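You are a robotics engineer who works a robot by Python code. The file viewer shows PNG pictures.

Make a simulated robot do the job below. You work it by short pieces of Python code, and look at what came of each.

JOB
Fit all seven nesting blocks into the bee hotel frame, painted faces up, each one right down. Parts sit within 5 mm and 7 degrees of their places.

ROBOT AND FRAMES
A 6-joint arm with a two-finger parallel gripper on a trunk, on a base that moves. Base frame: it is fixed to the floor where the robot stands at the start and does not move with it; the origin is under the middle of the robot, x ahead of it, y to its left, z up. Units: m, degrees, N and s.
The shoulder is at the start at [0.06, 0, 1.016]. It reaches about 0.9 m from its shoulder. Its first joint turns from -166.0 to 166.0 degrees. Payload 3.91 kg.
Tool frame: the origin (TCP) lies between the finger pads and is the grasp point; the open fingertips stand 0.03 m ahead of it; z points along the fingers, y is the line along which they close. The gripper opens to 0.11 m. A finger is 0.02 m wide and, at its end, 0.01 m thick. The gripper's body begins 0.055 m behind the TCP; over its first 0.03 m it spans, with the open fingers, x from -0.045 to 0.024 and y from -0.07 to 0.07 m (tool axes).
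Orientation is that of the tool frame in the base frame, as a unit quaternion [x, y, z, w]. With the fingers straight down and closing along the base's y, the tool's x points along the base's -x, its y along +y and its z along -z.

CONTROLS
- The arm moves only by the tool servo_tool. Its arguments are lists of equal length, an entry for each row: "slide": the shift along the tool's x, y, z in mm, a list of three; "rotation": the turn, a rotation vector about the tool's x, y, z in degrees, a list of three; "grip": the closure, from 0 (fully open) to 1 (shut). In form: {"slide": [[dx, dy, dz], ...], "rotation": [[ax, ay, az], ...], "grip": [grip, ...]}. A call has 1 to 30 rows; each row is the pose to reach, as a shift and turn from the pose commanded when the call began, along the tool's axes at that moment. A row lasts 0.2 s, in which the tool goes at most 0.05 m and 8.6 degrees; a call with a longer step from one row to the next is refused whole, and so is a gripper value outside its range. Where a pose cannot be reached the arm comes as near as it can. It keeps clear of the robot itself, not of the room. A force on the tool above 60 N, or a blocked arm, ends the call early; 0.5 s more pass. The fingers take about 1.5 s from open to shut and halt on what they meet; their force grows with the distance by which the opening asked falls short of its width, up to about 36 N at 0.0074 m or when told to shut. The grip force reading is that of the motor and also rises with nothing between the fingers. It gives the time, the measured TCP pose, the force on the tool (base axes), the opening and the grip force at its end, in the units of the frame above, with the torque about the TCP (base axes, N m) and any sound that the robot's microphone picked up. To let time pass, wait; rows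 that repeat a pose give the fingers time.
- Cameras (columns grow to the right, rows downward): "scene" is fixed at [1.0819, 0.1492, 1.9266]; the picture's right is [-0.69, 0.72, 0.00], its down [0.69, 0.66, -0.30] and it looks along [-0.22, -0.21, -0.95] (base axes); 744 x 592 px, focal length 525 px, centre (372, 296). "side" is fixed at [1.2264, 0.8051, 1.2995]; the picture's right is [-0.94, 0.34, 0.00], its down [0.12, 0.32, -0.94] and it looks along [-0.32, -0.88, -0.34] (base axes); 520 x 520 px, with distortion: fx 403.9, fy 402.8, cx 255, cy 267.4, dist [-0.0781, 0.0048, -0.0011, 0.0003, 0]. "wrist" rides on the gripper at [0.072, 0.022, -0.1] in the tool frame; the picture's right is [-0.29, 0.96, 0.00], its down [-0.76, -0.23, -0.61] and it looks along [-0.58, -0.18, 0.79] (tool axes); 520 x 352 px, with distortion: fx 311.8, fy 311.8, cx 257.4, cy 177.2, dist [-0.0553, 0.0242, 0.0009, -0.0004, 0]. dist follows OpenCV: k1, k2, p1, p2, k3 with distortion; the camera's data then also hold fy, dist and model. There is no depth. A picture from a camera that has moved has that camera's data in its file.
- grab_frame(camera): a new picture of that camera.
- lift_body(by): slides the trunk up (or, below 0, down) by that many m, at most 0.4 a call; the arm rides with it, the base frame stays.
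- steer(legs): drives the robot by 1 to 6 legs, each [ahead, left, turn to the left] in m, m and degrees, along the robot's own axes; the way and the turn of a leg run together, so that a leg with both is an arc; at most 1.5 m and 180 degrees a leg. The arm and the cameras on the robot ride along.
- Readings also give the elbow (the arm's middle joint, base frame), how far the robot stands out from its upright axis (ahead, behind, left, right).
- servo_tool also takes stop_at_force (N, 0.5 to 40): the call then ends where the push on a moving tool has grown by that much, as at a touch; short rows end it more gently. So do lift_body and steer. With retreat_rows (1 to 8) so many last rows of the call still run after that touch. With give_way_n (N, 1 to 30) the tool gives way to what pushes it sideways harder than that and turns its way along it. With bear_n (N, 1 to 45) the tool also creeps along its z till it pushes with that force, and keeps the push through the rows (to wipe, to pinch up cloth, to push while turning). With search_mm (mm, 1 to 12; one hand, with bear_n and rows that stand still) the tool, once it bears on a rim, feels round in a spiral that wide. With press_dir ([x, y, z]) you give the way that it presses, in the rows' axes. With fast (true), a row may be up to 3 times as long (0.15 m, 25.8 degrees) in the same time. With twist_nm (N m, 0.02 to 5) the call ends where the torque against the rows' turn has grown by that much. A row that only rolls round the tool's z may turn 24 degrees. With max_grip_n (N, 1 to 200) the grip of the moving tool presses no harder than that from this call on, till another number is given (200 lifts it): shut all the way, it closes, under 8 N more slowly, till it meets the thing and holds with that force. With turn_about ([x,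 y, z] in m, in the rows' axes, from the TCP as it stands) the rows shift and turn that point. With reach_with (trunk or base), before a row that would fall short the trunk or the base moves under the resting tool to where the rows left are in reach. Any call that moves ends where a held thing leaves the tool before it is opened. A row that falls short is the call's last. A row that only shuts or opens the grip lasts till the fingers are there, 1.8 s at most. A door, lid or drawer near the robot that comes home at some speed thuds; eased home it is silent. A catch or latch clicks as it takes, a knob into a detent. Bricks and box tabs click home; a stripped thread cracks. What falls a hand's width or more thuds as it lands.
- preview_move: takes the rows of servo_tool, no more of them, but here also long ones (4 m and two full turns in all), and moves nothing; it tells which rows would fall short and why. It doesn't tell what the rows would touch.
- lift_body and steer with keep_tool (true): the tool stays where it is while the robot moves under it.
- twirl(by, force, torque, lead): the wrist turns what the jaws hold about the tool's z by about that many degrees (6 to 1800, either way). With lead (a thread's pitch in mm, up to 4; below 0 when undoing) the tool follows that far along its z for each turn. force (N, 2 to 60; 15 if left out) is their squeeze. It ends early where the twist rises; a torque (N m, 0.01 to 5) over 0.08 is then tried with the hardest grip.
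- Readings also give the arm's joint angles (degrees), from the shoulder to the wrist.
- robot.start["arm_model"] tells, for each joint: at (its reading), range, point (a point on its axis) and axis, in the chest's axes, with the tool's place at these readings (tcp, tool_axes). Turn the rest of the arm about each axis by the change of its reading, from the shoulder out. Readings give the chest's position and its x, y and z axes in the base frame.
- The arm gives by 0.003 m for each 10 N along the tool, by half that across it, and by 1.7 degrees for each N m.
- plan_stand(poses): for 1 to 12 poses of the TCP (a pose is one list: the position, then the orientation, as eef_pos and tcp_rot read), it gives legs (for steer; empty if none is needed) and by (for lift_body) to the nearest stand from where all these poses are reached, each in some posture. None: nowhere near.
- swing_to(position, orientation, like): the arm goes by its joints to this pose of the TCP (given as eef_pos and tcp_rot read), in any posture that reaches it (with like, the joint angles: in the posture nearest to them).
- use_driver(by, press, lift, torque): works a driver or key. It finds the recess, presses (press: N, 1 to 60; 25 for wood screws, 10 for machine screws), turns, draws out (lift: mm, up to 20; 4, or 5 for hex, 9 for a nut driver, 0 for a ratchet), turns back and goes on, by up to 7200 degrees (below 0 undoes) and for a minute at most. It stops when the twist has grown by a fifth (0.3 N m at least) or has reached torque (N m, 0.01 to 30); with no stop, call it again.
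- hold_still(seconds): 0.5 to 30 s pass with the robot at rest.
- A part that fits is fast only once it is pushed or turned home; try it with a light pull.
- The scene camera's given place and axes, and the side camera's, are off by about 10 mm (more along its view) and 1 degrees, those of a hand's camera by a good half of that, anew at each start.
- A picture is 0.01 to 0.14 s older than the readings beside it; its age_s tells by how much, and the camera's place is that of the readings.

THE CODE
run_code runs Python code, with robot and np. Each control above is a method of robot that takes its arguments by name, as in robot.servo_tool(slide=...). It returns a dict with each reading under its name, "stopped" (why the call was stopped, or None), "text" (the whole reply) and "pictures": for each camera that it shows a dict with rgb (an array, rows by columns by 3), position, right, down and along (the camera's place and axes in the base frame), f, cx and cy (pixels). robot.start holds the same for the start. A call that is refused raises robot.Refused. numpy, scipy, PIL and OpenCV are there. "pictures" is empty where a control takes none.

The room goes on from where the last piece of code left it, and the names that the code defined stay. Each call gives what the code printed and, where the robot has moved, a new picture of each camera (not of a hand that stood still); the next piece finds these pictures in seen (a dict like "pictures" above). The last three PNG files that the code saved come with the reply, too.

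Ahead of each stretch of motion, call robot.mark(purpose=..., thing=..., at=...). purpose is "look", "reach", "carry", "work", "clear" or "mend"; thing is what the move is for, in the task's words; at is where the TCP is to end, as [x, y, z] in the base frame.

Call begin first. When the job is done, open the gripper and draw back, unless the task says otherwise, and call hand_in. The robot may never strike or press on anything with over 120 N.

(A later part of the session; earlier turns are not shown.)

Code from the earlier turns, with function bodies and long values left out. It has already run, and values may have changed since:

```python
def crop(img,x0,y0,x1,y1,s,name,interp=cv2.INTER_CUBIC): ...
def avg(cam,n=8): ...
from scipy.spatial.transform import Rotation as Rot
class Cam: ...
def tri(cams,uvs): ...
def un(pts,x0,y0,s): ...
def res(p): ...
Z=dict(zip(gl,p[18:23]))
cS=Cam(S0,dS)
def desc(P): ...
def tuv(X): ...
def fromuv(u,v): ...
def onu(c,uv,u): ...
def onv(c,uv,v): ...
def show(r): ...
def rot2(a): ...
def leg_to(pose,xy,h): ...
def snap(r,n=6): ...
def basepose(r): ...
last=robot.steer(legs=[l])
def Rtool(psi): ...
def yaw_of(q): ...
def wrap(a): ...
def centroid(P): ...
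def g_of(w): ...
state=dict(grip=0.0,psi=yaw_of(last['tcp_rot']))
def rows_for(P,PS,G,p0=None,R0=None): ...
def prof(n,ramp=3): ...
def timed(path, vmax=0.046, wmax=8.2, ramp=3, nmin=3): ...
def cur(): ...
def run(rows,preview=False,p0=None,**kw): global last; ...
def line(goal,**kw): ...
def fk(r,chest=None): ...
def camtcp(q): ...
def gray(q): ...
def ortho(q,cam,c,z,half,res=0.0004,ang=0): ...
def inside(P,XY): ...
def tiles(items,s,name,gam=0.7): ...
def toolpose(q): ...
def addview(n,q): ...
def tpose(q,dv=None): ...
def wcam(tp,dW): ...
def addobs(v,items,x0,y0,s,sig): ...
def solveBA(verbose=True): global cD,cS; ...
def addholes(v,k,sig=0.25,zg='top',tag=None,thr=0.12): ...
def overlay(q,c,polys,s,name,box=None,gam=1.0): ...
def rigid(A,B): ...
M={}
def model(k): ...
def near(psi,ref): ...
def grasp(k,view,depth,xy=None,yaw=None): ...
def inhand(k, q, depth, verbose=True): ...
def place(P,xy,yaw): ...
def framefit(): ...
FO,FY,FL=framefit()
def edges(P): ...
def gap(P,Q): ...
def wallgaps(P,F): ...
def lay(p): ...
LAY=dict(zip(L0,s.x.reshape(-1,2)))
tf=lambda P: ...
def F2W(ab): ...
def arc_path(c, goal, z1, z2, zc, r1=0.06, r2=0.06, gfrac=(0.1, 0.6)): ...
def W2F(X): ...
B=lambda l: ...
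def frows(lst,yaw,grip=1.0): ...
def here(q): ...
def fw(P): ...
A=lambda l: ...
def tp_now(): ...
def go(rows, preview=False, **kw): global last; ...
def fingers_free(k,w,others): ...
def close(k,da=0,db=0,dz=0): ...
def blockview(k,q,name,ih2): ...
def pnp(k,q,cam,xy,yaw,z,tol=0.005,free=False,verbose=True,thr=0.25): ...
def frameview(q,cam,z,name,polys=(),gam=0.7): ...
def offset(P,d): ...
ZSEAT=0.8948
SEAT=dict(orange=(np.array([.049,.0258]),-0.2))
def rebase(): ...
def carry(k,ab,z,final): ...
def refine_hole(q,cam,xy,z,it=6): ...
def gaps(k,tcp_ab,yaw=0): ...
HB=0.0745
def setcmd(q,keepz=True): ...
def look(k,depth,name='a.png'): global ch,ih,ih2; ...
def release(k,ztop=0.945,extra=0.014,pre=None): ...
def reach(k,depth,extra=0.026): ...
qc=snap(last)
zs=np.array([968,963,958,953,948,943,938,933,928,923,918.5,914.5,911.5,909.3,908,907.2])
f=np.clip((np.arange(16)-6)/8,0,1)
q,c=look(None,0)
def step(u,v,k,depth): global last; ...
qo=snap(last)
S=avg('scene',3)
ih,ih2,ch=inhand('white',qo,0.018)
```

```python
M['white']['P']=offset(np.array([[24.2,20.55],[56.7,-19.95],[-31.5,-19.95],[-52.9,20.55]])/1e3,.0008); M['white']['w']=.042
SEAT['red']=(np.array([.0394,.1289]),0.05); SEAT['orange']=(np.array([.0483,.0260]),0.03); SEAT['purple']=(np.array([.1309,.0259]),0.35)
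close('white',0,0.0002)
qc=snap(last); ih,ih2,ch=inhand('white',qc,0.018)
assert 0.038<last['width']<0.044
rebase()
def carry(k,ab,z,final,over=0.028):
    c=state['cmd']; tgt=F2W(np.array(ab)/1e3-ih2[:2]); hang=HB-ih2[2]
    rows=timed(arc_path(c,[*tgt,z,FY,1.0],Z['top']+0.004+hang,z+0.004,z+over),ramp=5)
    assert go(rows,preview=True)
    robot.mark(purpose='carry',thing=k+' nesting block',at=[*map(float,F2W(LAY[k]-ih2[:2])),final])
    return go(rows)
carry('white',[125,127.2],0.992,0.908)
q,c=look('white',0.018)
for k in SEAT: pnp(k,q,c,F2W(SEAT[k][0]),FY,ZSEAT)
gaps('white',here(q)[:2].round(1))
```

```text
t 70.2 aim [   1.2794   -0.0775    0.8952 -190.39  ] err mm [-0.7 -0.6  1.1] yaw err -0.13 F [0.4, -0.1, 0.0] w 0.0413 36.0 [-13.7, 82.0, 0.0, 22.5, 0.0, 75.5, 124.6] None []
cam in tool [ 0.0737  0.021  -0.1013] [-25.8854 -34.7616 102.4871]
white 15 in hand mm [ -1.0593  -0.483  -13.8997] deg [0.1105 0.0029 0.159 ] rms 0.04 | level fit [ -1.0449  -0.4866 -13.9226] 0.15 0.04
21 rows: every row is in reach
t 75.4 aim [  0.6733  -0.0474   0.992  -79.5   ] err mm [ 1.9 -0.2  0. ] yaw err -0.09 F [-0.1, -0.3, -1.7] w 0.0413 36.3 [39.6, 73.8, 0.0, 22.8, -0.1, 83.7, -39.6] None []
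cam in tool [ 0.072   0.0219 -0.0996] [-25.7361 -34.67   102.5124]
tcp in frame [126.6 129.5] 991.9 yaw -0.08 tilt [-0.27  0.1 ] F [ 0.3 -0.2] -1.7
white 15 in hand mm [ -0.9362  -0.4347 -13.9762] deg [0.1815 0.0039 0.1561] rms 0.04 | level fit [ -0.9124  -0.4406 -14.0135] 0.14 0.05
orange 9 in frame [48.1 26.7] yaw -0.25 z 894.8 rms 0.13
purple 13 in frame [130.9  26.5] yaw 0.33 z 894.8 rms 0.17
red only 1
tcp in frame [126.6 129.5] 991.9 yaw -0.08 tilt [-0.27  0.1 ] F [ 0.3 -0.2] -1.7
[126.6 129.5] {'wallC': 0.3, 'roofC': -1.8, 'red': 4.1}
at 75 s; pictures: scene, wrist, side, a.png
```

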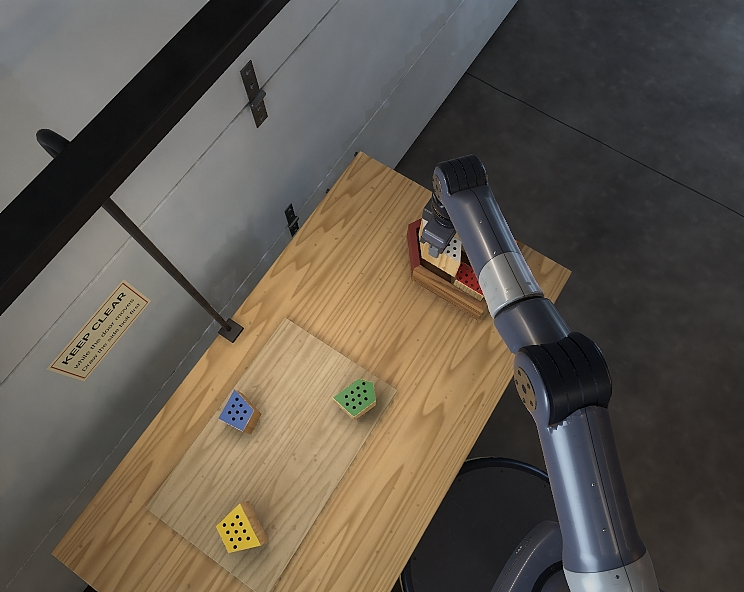

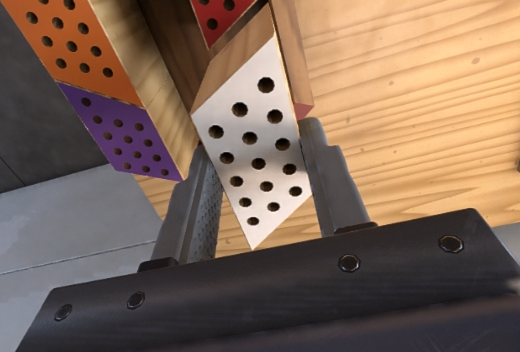

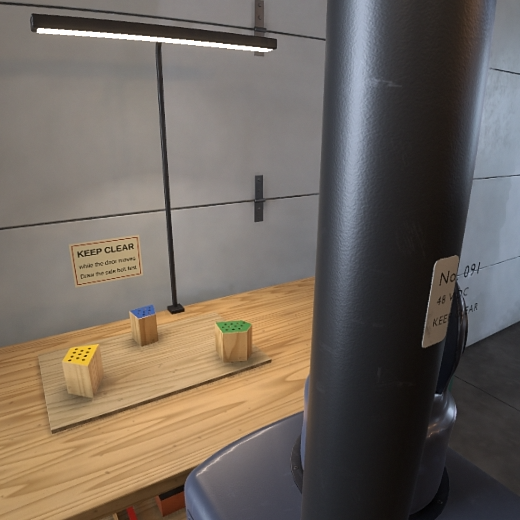

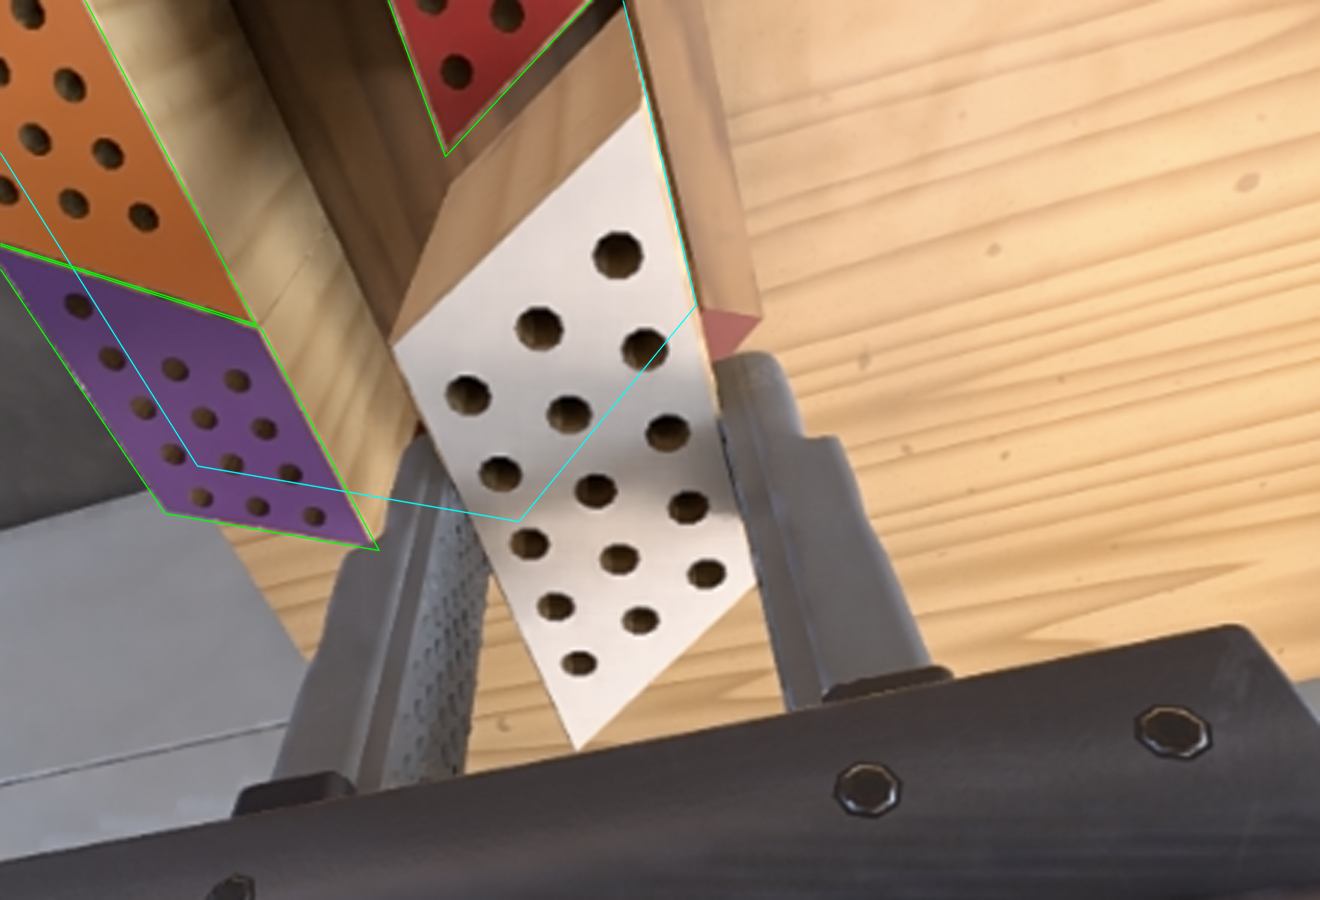

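```python
setcmd(q)
for ab in [(124.6,127.8),(123.2,130.0)]: gaps('white',ab)
zs=np.array([987.5,982.5,977.5,972.5,967.5,963,959.5,956,952,947,942,937,932,927,922,917.5,914,911.6,910.3,909.6])
aa=np.interp(-zs,[-992,-967,-947,-917],[126.6,124.6,124.6,123.2]); bb=np.interp(-zs,[-992,-972,-947,-914],[129.5,127.9,127.9,130.7])
go(frows(np.c_[aa,bb,zs].tolist(),FY),stop_at_force=8)
q,c=look('white',0.018)
for k in SEAT: pnp(k,q,c,F2W(SEAT[k][0]),FY,ZSEAT)
gaps('white',here(q)[:2].round(1))
```

```text
(124.6, 127.8) {'wallC': 2.0, 'roofC': 0.8, 'red': 1.5}
(123.2, 130.0) {'wallC': -0.2, 'roofC': 0.5, 'red': 1.3}
t 79.9 aim [  0.6758  -0.0441   0.9096 -79.5   ] err mm [-1.1  0.2  1.2] yaw err -0.07 F [-0.5, 0.5, -1.7] w 0.0413 35.6 [39.7, 79.1, 0.0, 26.3, -0.2, 74.7, -39.7] None []
cam in tool [ 0.0717  0.0221 -0.0995] [-25.7656 -34.5652 102.5577]
tcp in frame [122.9 129.7] 910.6 yaw -0.07 tilt [-0.26 -0.04] F [-0.6 -0.4] -1.7
white 15 in hand mm [ -0.9308  -0.4387 -13.9875] deg [0.1841 0.0029 0.1454] rms 0.04 | level fit [ -0.9073  -0.4444 -14.0241] 0.13 0.05
orange only 2
purple 12 in frame [132.6  25.1] yaw 1.36 z 894.8 rms 0.74
red 4 in frame [ 39.6 128.4] yaw 0.26 z 894.8 rms 0.39
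tcp in frame [122.9 129.7] 910.6 yaw -0.07 tilt [-0.26 -0.04] F [-0.6 -0.4] -1.7
[122.9 129.7] {'wallC': 0.1, 'roofC': 1.0, 'red': 0.9}
at 80 s; pictures: scene, wrist, side, a.png
```

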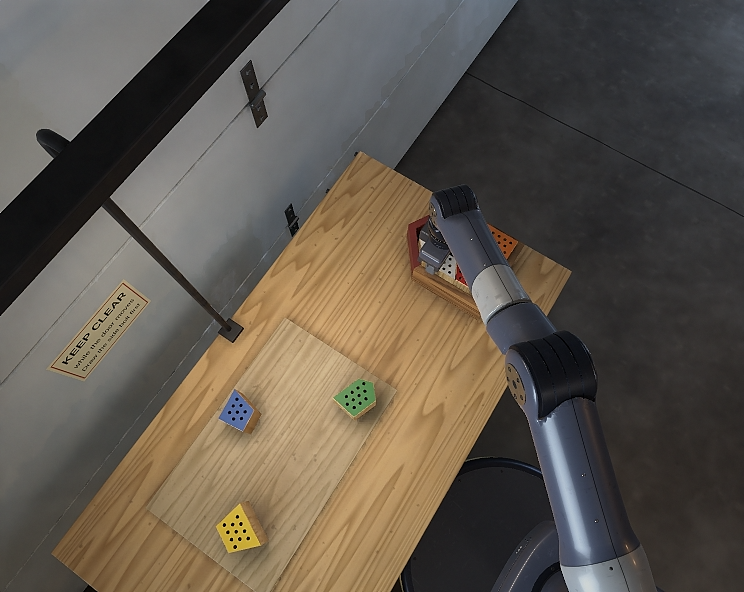

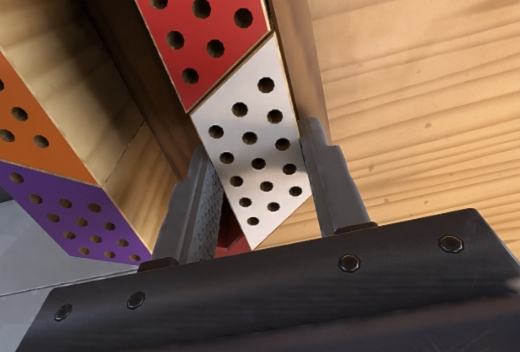

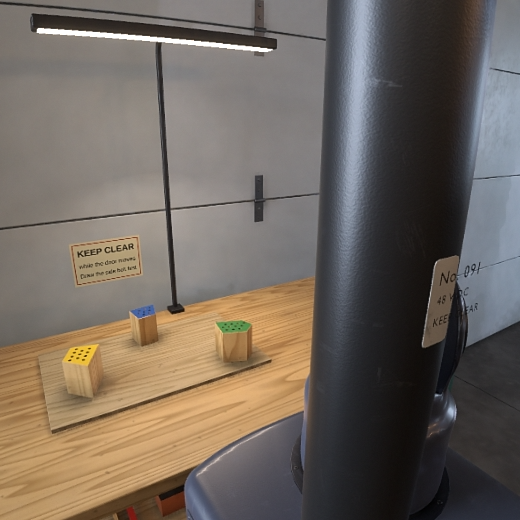

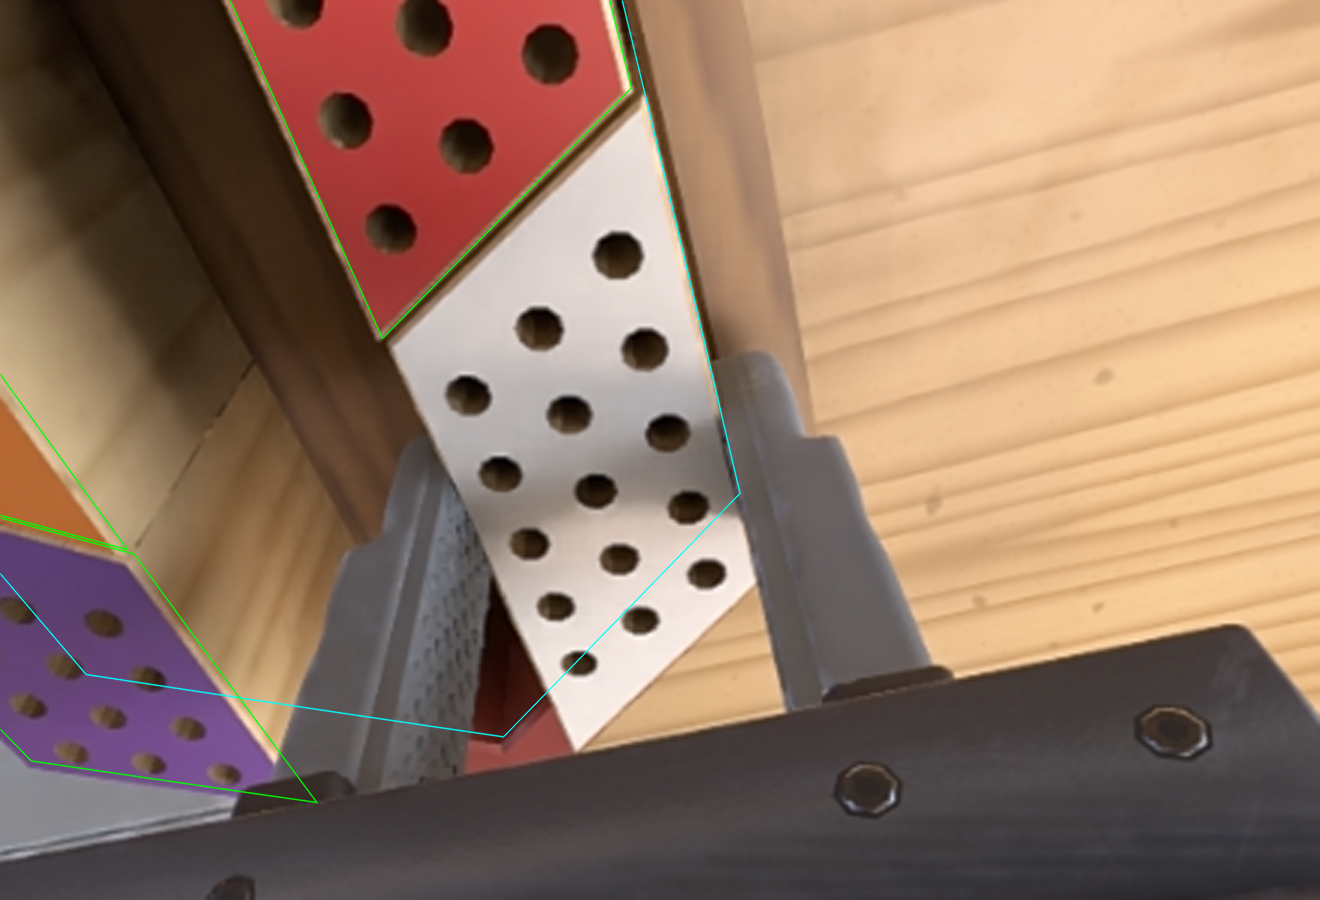

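```python
SEAT['white']=(np.array([.1220,.1293]),0.05)
release('white',pre=(0,0.3,-0.6))
q,c=look(None,0); qW=q
for k in SEAT: pnp(k,q,c,F2W(SEAT[k][0]),FY,ZSEAT,free=True)
reach('blue',0.012)
qo=snap(last); S=avg('scene',3)
for k in SEAT: pnp(k,S,cS,F2W(SEAT[k][0]),FY,ZSEAT)
ih,ih2,ch=inhand('blue',qo,0.011); blockview('blue',qo,'b.png',ih2)
frameview(S,cS,ZSEAT,'c.png',[(place(M[o]['P'],*SEAT[o]),(0,255,0)) for o in SEAT])
```

```text
t 81.5 aim [  0.676  -0.044   0.945 -79.5  ] err mm [-0.9  1.8  0.9] yaw err -0.08 F [0.4, -0.5, 0.8] w 0.0562 0.1 [39.9, 75.8, 0.0, 26.8, 0.3, 77.5, -40.0] None []
cam in tool [ 0.0699  0.0212 -0.1002] [-25.9891 -34.645  102.5523]
tcp in frame [122.1 130.2] 946.0 yaw -0.07 tilt [0.04 0.31] F [0.6 0.3] 0.8
orange 7 in frame [48.1 26.5] yaw -0.03 z 895.2 rms 0.11
purple 12 in frame [130.2  28. ] yaw 0.75 z 897.0 rms 0.33
red 3 in frame [ 38.7 129.4] yaw 0.24 z 897.4 rms 0.19
white 15 in frame [121.8 129.8] yaw 0.03 z 895.3 rms 0.04
finger room 0.115
18 rows: every row is in reach
t 86.1 aim [   1.1742   -0.1092    0.9012 -161.3008] err mm [-1.   2.2 -0.6] yaw err 0.24 F [0.0, 0.4, -0.1] w 0.0797 0.1 [-4.4, 79.6, 0.0, 26.9, 0.1, 73.3, 85.8] None []
cam in tool [ 0.0724  0.022  -0.0996] [-25.8394 -34.5279 102.5468]
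orange 16 in frame [48.4 26.1] yaw 0.10 z 894.8 rms 0.08
purple 13 in frame [131.5  26. ] yaw 0.28 z 894.8 rms 0.25
red 12 in frame [ 39.6 128.6] yaw 0.39 z 894.8 rms 0.24
white 15 in frame [122.  129.4] yaw 0.04 z 894.8 rms 0.03
blue 8 in hand mm [  0.6719   2.4191 -17.8462] deg [-0.0381  0.1182 -0.2927] rms 0.03 | level fit [  0.7243   2.4071 -17.9297] -0.27 0.03
at 86 s; pictures: scene, wrist, side, a.png, b.png, c.png
```

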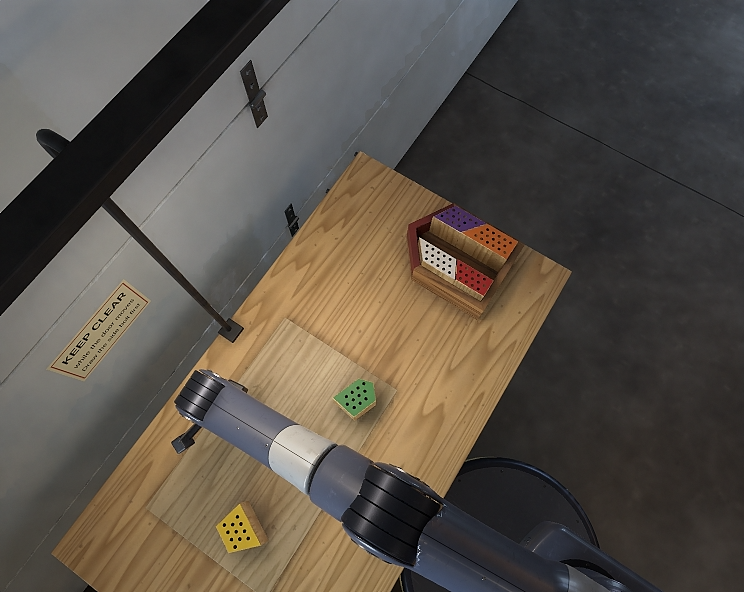

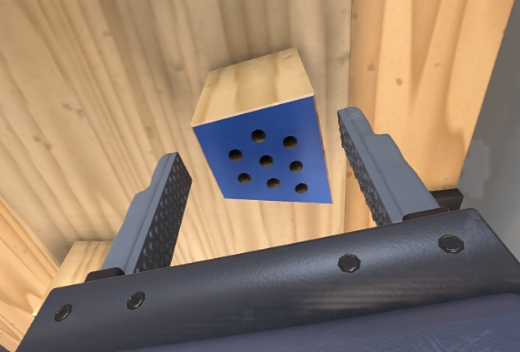

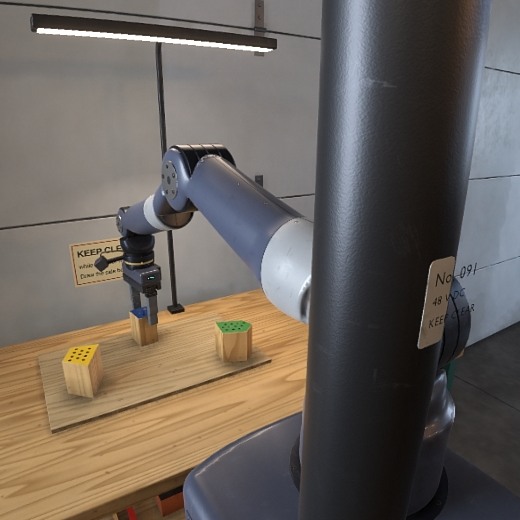

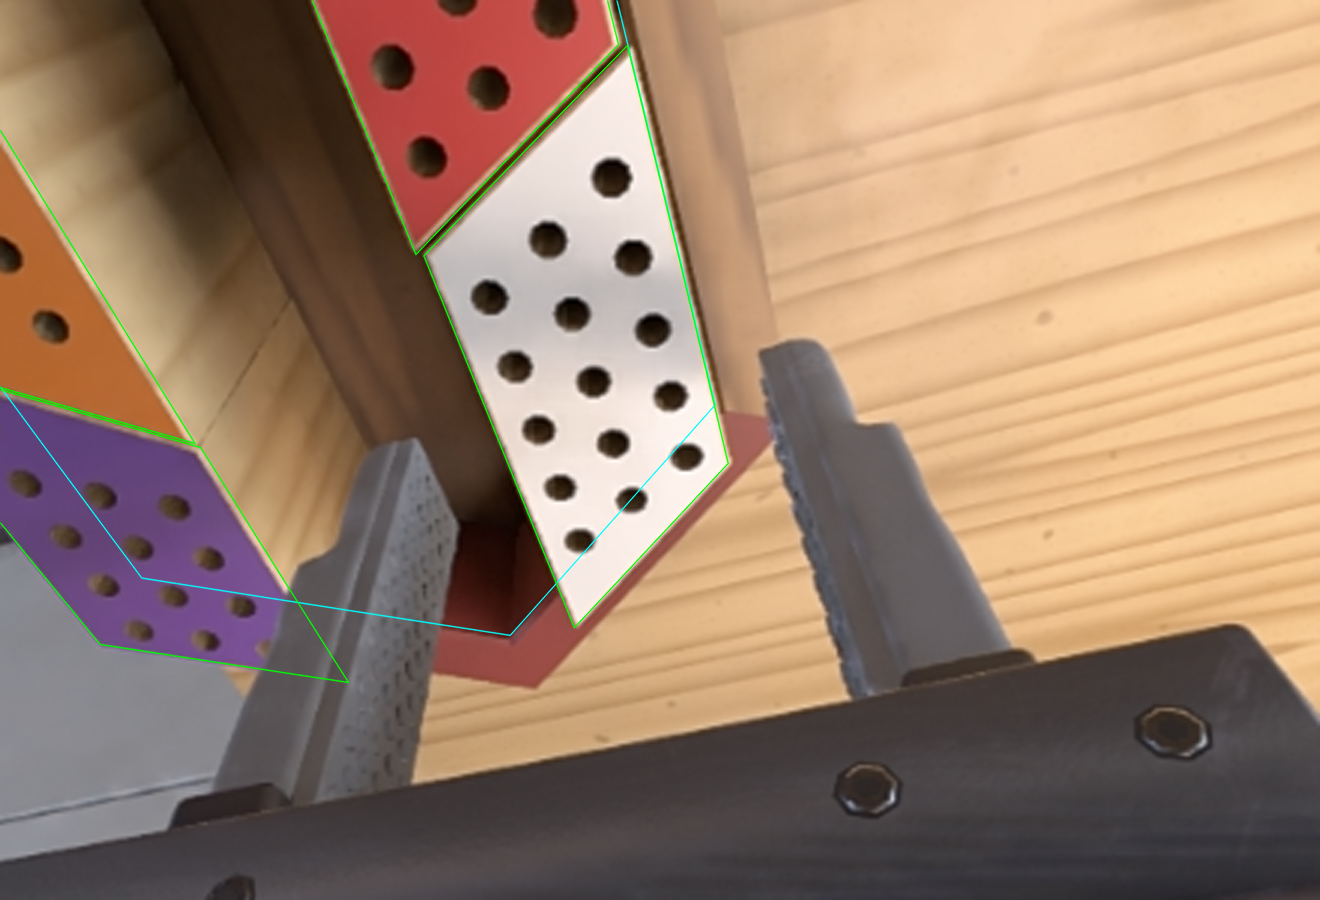

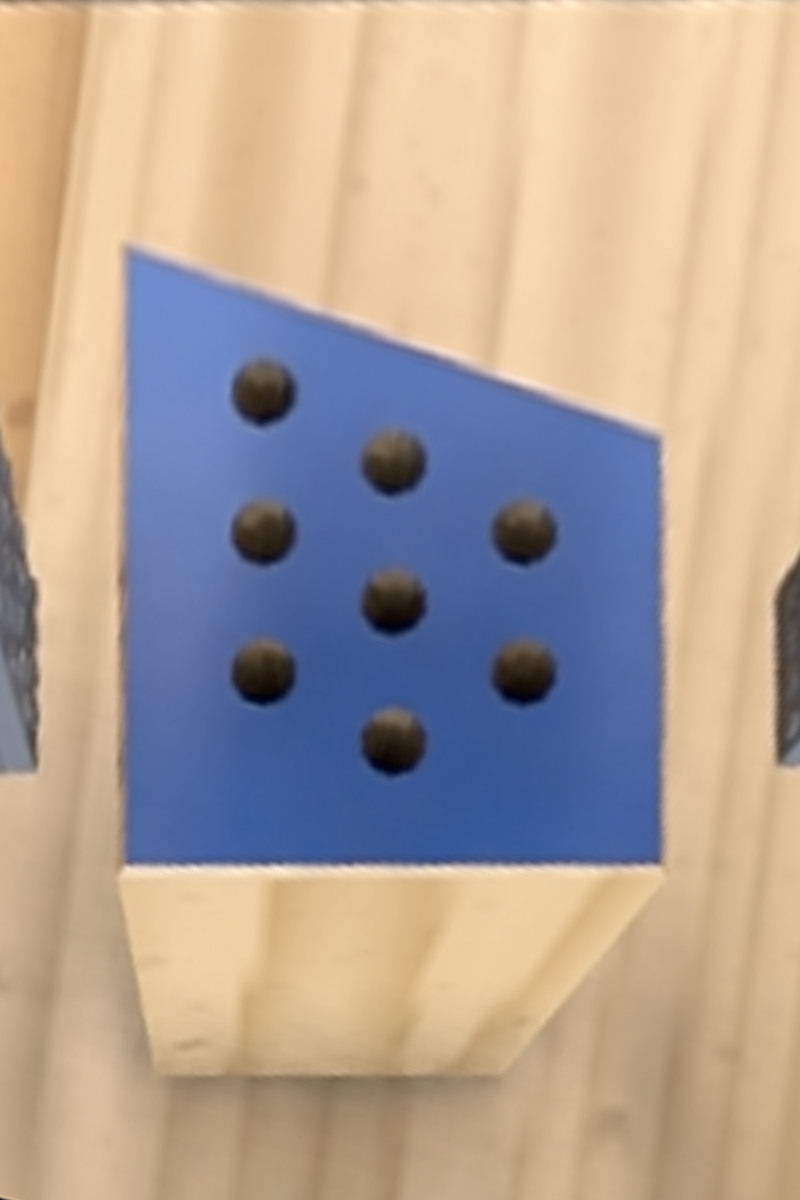

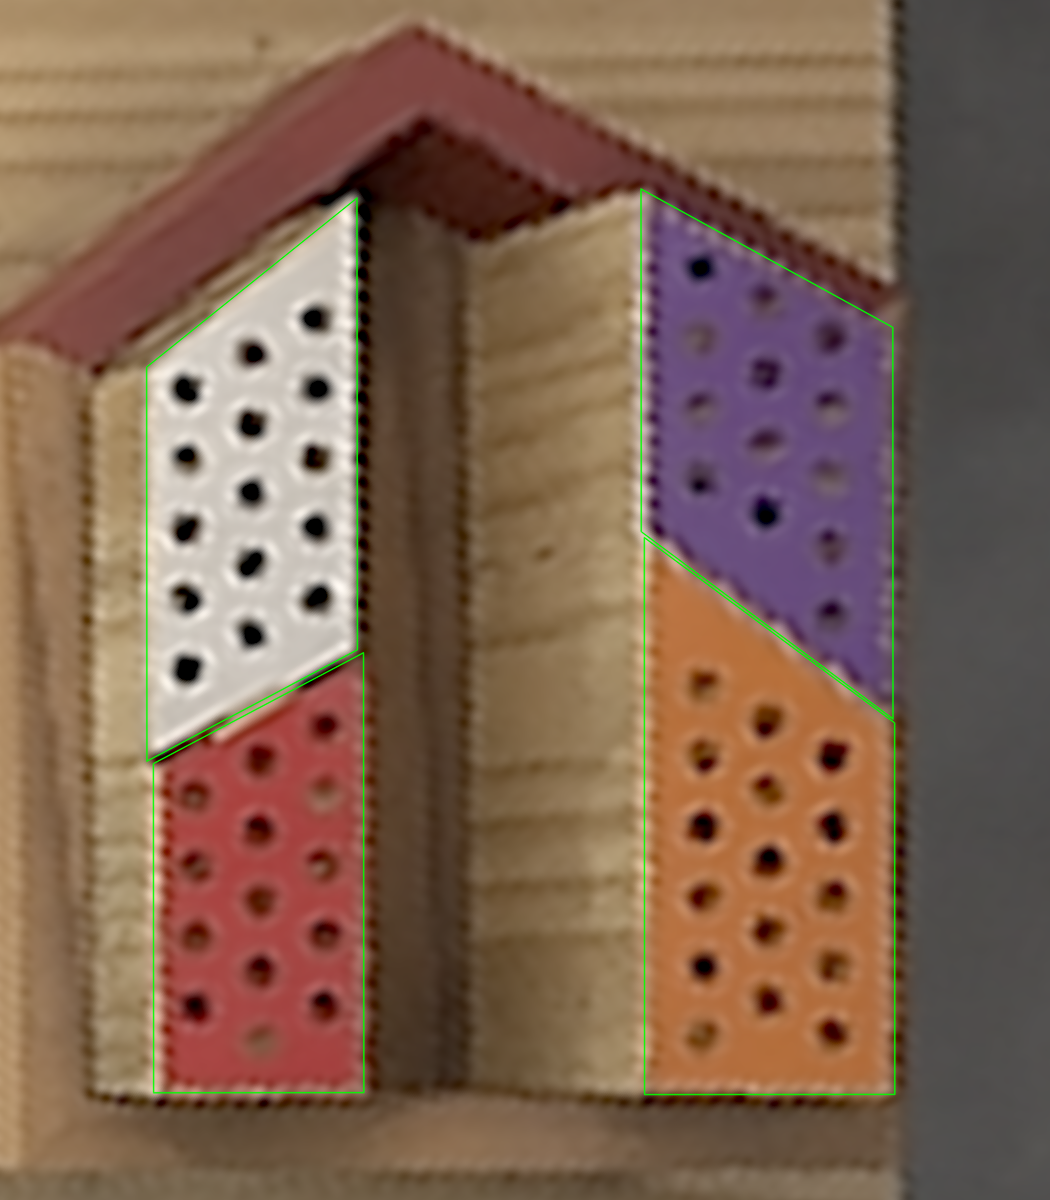

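```python
M['blue']['P']=offset(np.array([[35.6,27.35],[16.3,-26.1],[-26.35,-26.1],[-26.35,27.35]])/1e3,.0008); M['blue']['w']=.055
SEAT['red']=(np.array([.0394,.1288]),0.1); SEAT['white']=(np.array([.1220,.1294]),0.04); ZSEAT=0.895
def Rt2(psi,roll): return Rot.from_euler('z',psi,degrees=True)*Rot.from_euler('x',roll,degrees=True)*Rot.from_quat([0,1,0,0])
state['roll']=0.0
def go(rows,preview=False,roll=None,**kw):
    global last
    rows=np.array(rows,float); c=state['cmd']; roll=np.full(len(rows),state['roll']) if roll is None else np.array(roll,float)
    R0=Rt2(c[3],state['roll']).inv()
    a=dict(slide=[(R0.apply(r[:3]-c[:3])*1e3).tolist() for r in rows],rotation=[(R0*Rt2(r[3],x)).as_rotvec(degrees=True).tolist() for r,x in zip(rows,roll)],grip=[float(g) for g in rows[:,4]])
    if preview: t=robot.preview_move(**a)['text']; print(len(rows),'rows:',t); return 'every row' in t
    last=robot.servo_tool(**a,**kw); state['cmd']=rows[-1].copy(); state['grip']=float(rows[-1,4]); state['psi']=float(rows[-1,3]); state['roll']=float(roll[-1])
    m=tp_now(); print('t',last['clock'],'aim',rows[-1,:4],'err mm',((m[:3]-rows[-1,:3])*1e3).round(1),'yaw err %.2f'%(m[3]-rows[-1,3]),'F',last['force'],'T',last['wrist_torque'],'w',last['width'],last['grasp_force'],last['joint angles'],last['stopped'],[l for l in last['text'].split('\n') if l.split(':')[0] not in robot.start and not l.startswith(('joints allow','stopped'))])
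    if last['stopped']: state['cmd'][:3]=m[:3]; state['roll']=float(roll[np.argmin(np.linalg.norm(rows[:,:3]-m[:3],axis=1))])
    return last['stopped']
close('blue',0.0005,0.003,0.0007)
qc=snap(last); ih,ih2,ch=inhand('blue',qc,0.011)
assert 0.051<last['width']<0.057
rebase()
def pivot(k): return np.array([ih2[0],ih2[1]+M[k]['P'][:,1].max(),ih2[2]-HB])   # lower edge on the red/white side
def edge_rows(k,lst,yaw):  # lst: a, b, z of that edge (mm), roll
    out=[]
    for a,b,z,r in lst:
        t=np.array([a,b,z])/1e3-Rot.from_euler('x',r,degrees=True).apply(pivot(k)); out.append([*F2W(t[:2]),t[2],yaw,1.0])
    return np.array(out),[l[3] for l in lst]
def carry_lean(k,e,over=0.025):
    c=state['cmd']; g,_=edge_rows(k,[e],FY); g=g[0]; hang=HB-ih2[2]
    rows=timed(arc_path(c,g,Z['top']+0.004+hang,g[2]+0.004,g[2]+over),ramp=5)
    f=np.linalg.norm(rows[:,:2]-c[:2],axis=1)/np.linalg.norm(g[:2]-c[:2]); roll=e[3]*np.clip((f-0.3)/0.7,0,1)
    assert go(rows,preview=True,roll=roll)
    robot.mark(purpose='carry',thing=k+' nesting block',at=[*map(float,F2W(LAY[k]-ih2[:2])),0.927])
    return go(rows,roll=roll)
def edge_now(k,q):
    t,R=q['tp']; X=t+R@Rtool(0).as_matrix().T@pivot(k); e=np.r_[W2F(X)[0],X[2]]*1e3; print('edge',e.round(1)); return e
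carry_lean('blue',(30.7,104.5,903,-6))
q,c=look('blue',0.011)
for k in SEAT: pnp(k,q,c,F2W(SEAT[k][0]),FY,ZSEAT,free=True)
e=edge_now('blue',q)
```

```text
t 87.1 aim [   1.1747   -0.1122    0.9019 -161.3008] err mm [-1.7  1.6  0.3] yaw err 0.31 F [0.1, -0.2, 3.2] T [-0.03, -0.04, 0.0] w 0.0544 35.6 [-4.3, 80.5, 0.0, 24.8, 0.0, 74.8, 85.7] None []
cam in tool [ 0.0719  0.0219 -0.0995] [-25.806  -34.6394 102.6486]
blue 8 in hand mm [ -0.8435  -0.717  -19.2814] deg [-0.0619  0.1304 -0.2931] rms 0.03 | level fit [ -0.7892  -0.7324 -19.3714] -0.26 0.04
20 rows: every row is in reach
t 92.2 aim [  0.6161   0.0382   0.9992 -79.5   ] err mm [ 1.5  0.9 -0.9] yaw err -0.05 F [0.6, -0.3, -0.5] T [0.01, 0.01, -0.02] w 0.0544 35.3 [46.7, 61.3, 0.0, 47.1, -4.3, 67.5, -45.2] None []
cam in tool [ 0.0703  0.022  -0.0996] [-25.7392 -34.677  102.7235]
tcp in frame [31.4 88.6] 998.2 yaw -0.09 tilt [-0.   -5.75] F [0.4 0.5] -0.5
blue 8 in hand mm [ -0.9003  -0.7161 -19.0742] deg [ 0.0037  0.5326 -0.3085] rms 0.05 | level fit [ -0.685   -0.7732 -19.4241] -0.23 0.08
orange 5 in frame [48.6 25.9] yaw 0.65 z 894.6 rms 0.24
purple 10 in frame [131.9  26.1] yaw 0.30 z 894.7 rms 0.23
red 12 in frame [ 39.5 128.8] yaw 0.17 z 894.9 rms 0.31
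white only 0
edge [ 30.8 106.4 902. ]
at 92 s; pictures: scene, wrist, side, a.png
```

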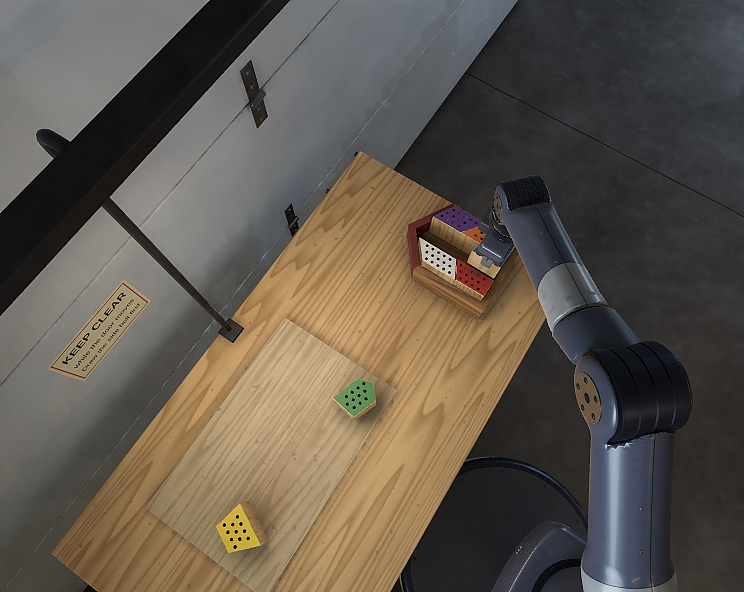

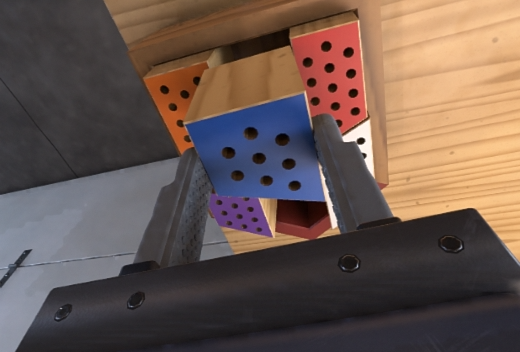

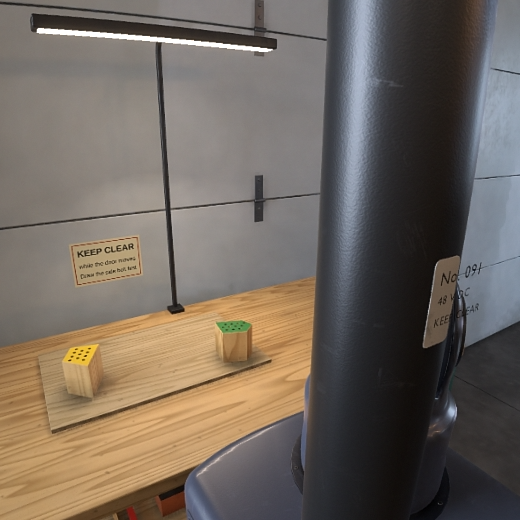

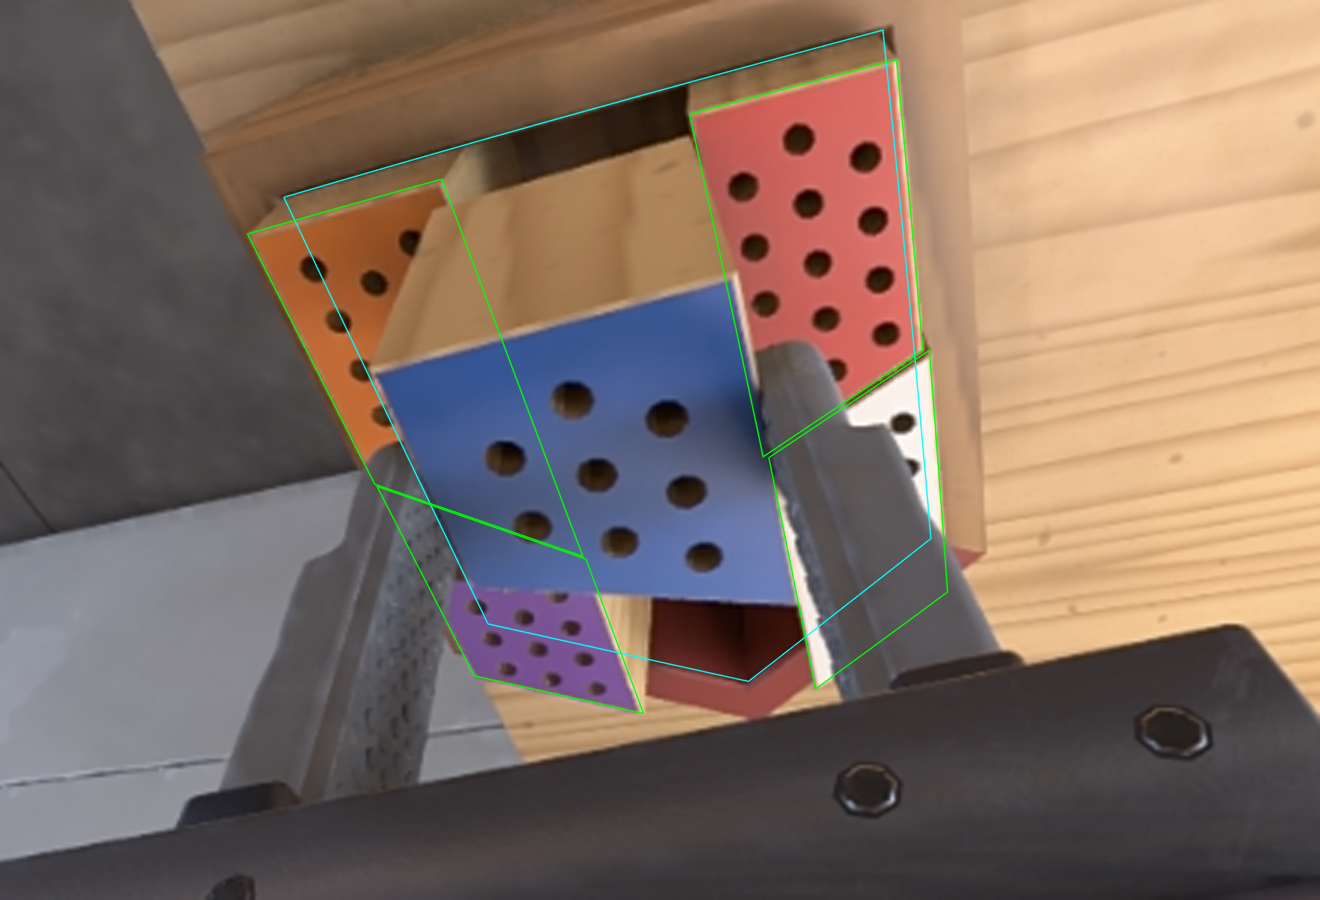

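```python
lst=[(30.7,103.8,900.5,-6),(30.7,103.6,896.5,-6),(30.7,104,893,-6),(30.7,106,892,-6),(30.7,107.7,891.5,-5.8),(30.7,108,890.3,-5.4),(30.7,108,888.8,-4.8),(30.7,107.9,887,-4),(30.7,107.7,884.5,-3),(30.7,107.5,881.5,-2),(30.7,107.3,878.5,-1),(30.7,107.2,875.5,0)]
rows,roll=edge_rows('blue',lst,FY+0.25)
go(rows,roll=roll,stop_at_force=7)
q,c=look('blue',0.011)
for k in SEAT: pnp(k,q,c,F2W(SEAT[k][0]),FY,ZSEAT)
e=edge_now('blue',q)
```

```text
t 95.0 aim [  0.609    0.0369   0.9694 -79.25  ] err mm [ 1.6  2.2 -2. ] yaw err -0.16 F [-0.4, 0.7, -1.5] T [0.01, 0.03, 0.01] w 0.0544 36.1 [48.5, 67.0, 0.0, 41.0, -0.1, 72.0, -48.6] None []
cam in tool [ 0.0704  0.0222 -0.1002] [-25.917  -34.6988 102.6137]
tcp in frame [30.1 81.9] 967.6 yaw 0.09 tilt [-0.1  -0.09] F [-0.8 -0.3] -1.5
blue 8 in hand mm [ -0.9565  -0.701  -18.9856] deg [-0.0347  0.5695 -0.3329] rms 0.04 | level fit [ -0.7226  -0.7642 -19.3662] -0.24 0.08
orange 7 in frame [48.3 26.6] yaw -0.02 z 895.0 rms 0.20
purple 7 in frame [130.9  27. ] yaw 0.24 z 895.0 rms 0.15
red 10 in frame [ 39.4 131. ] yaw -0.03 z 895.0 rms 0.15
white only 0
edge [ 29.2 109.1 873.7]
at 95 s; pictures: scene, wrist, side, a.png
```

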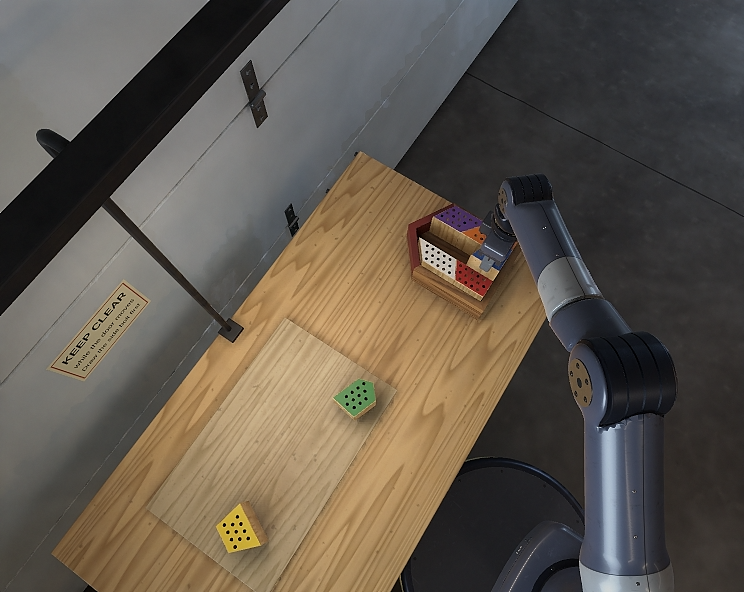

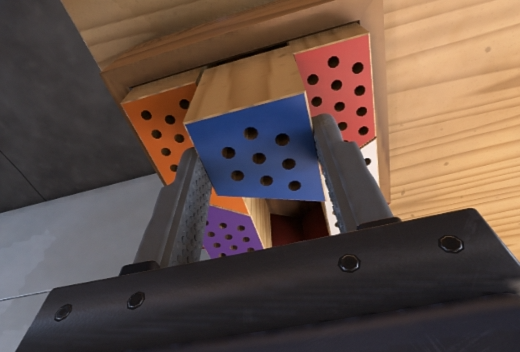

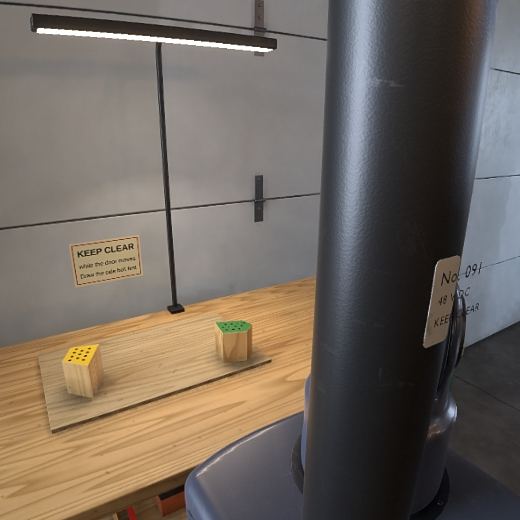

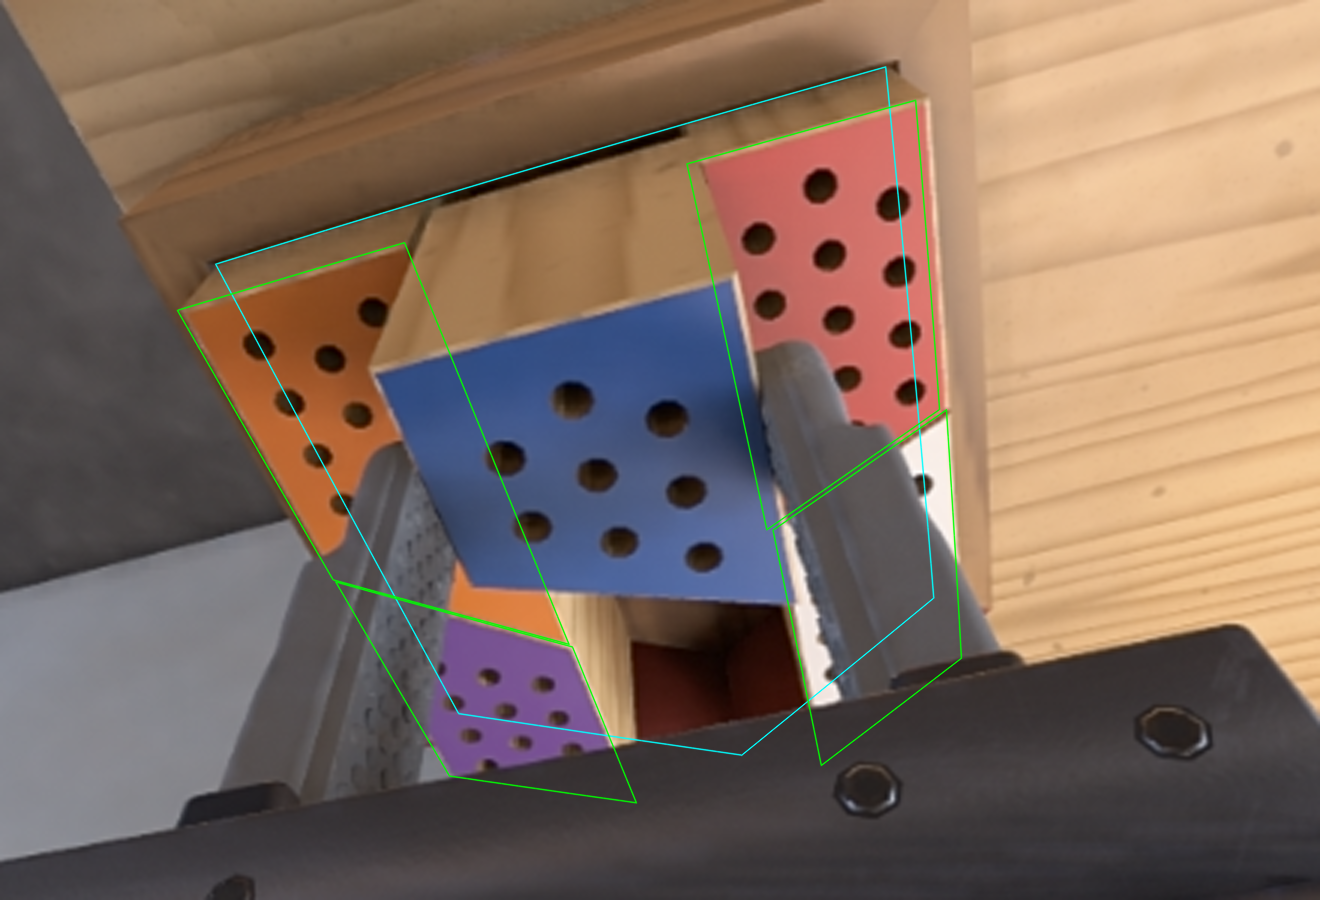

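```python
def down(z_end,da=(0,0),db=(0,0),force=6,slow=()):
    c=state['cmd']; z=c[2]*1e3; zs=[]
    for s in slow: z-=s; zs.append(z)
    n=int(np.ceil((z-z_end-7)/4.9)); zs+=list(np.linspace(z,z_end+7,n+1)[1:])+[z_end+3.5,z_end+1.2,z_end]
    zs=np.array(zs); ab=W2F(c[:2])[0]*1e3; k=[-c[2]*1e3,-zs[1],-zs[-7],-zs[-2]]
    return go(frows(np.c_[ab[0]+np.interp(-zs,k,[0,da[0],da[0],da[1]]),ab[1]+np.interp(-zs,k,[0,db[0],db[0],db[1]]),zs].tolist(),c[3]),stop_at_force=force)
down(927.5,da=(0.2,-1.0),db=(-0.1,-0.1),slow=(2.5,3))
q,c=look('blue',0.011)
for k in SEAT: pnp(k,q,c,F2W(SEAT[k][0]),FY,ZSEAT,free=True)
e=edge_now('blue',q)
```

```text
t 97.9 aim [  0.6087   0.0379   0.9275 -79.25  ] err mm [ 1.3  0.6 -0.1] yaw err -0.11 F [-0.2, 0.0, -1.3] T [0.0, -0.01, -0.01] w 0.0544 35.8 [48.5, 70.6, 0.0, 41.1, -0.1, 68.2, -48.7] None []
cam in tool [ 0.0703  0.0215 -0.0997] [-25.747  -34.7975 102.6728]
tcp in frame [30.6 80.9] 927.4 yaw 0.09 tilt [-0.04 -0.11] F [-0.  -0.2] -1.3
blue 8 in hand mm [ -0.9827  -0.6983 -18.9511] deg [-0.0588  0.5605 -0.3349] rms 0.04 | level fit [ -0.7515  -0.761  -19.328 ] -0.24 0.08
orange 8 in frame [48.7 26.4] yaw 0.11 z 895.4 rms 0.12
purple only 0
red 8 in frame [ 39.9 130.7] yaw -0.01 z 894.9 rms 0.31
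white only 0
edge [ 29.7 108.1 833.5]
at 98 s; pictures: scene, wrist, side, a.png
```

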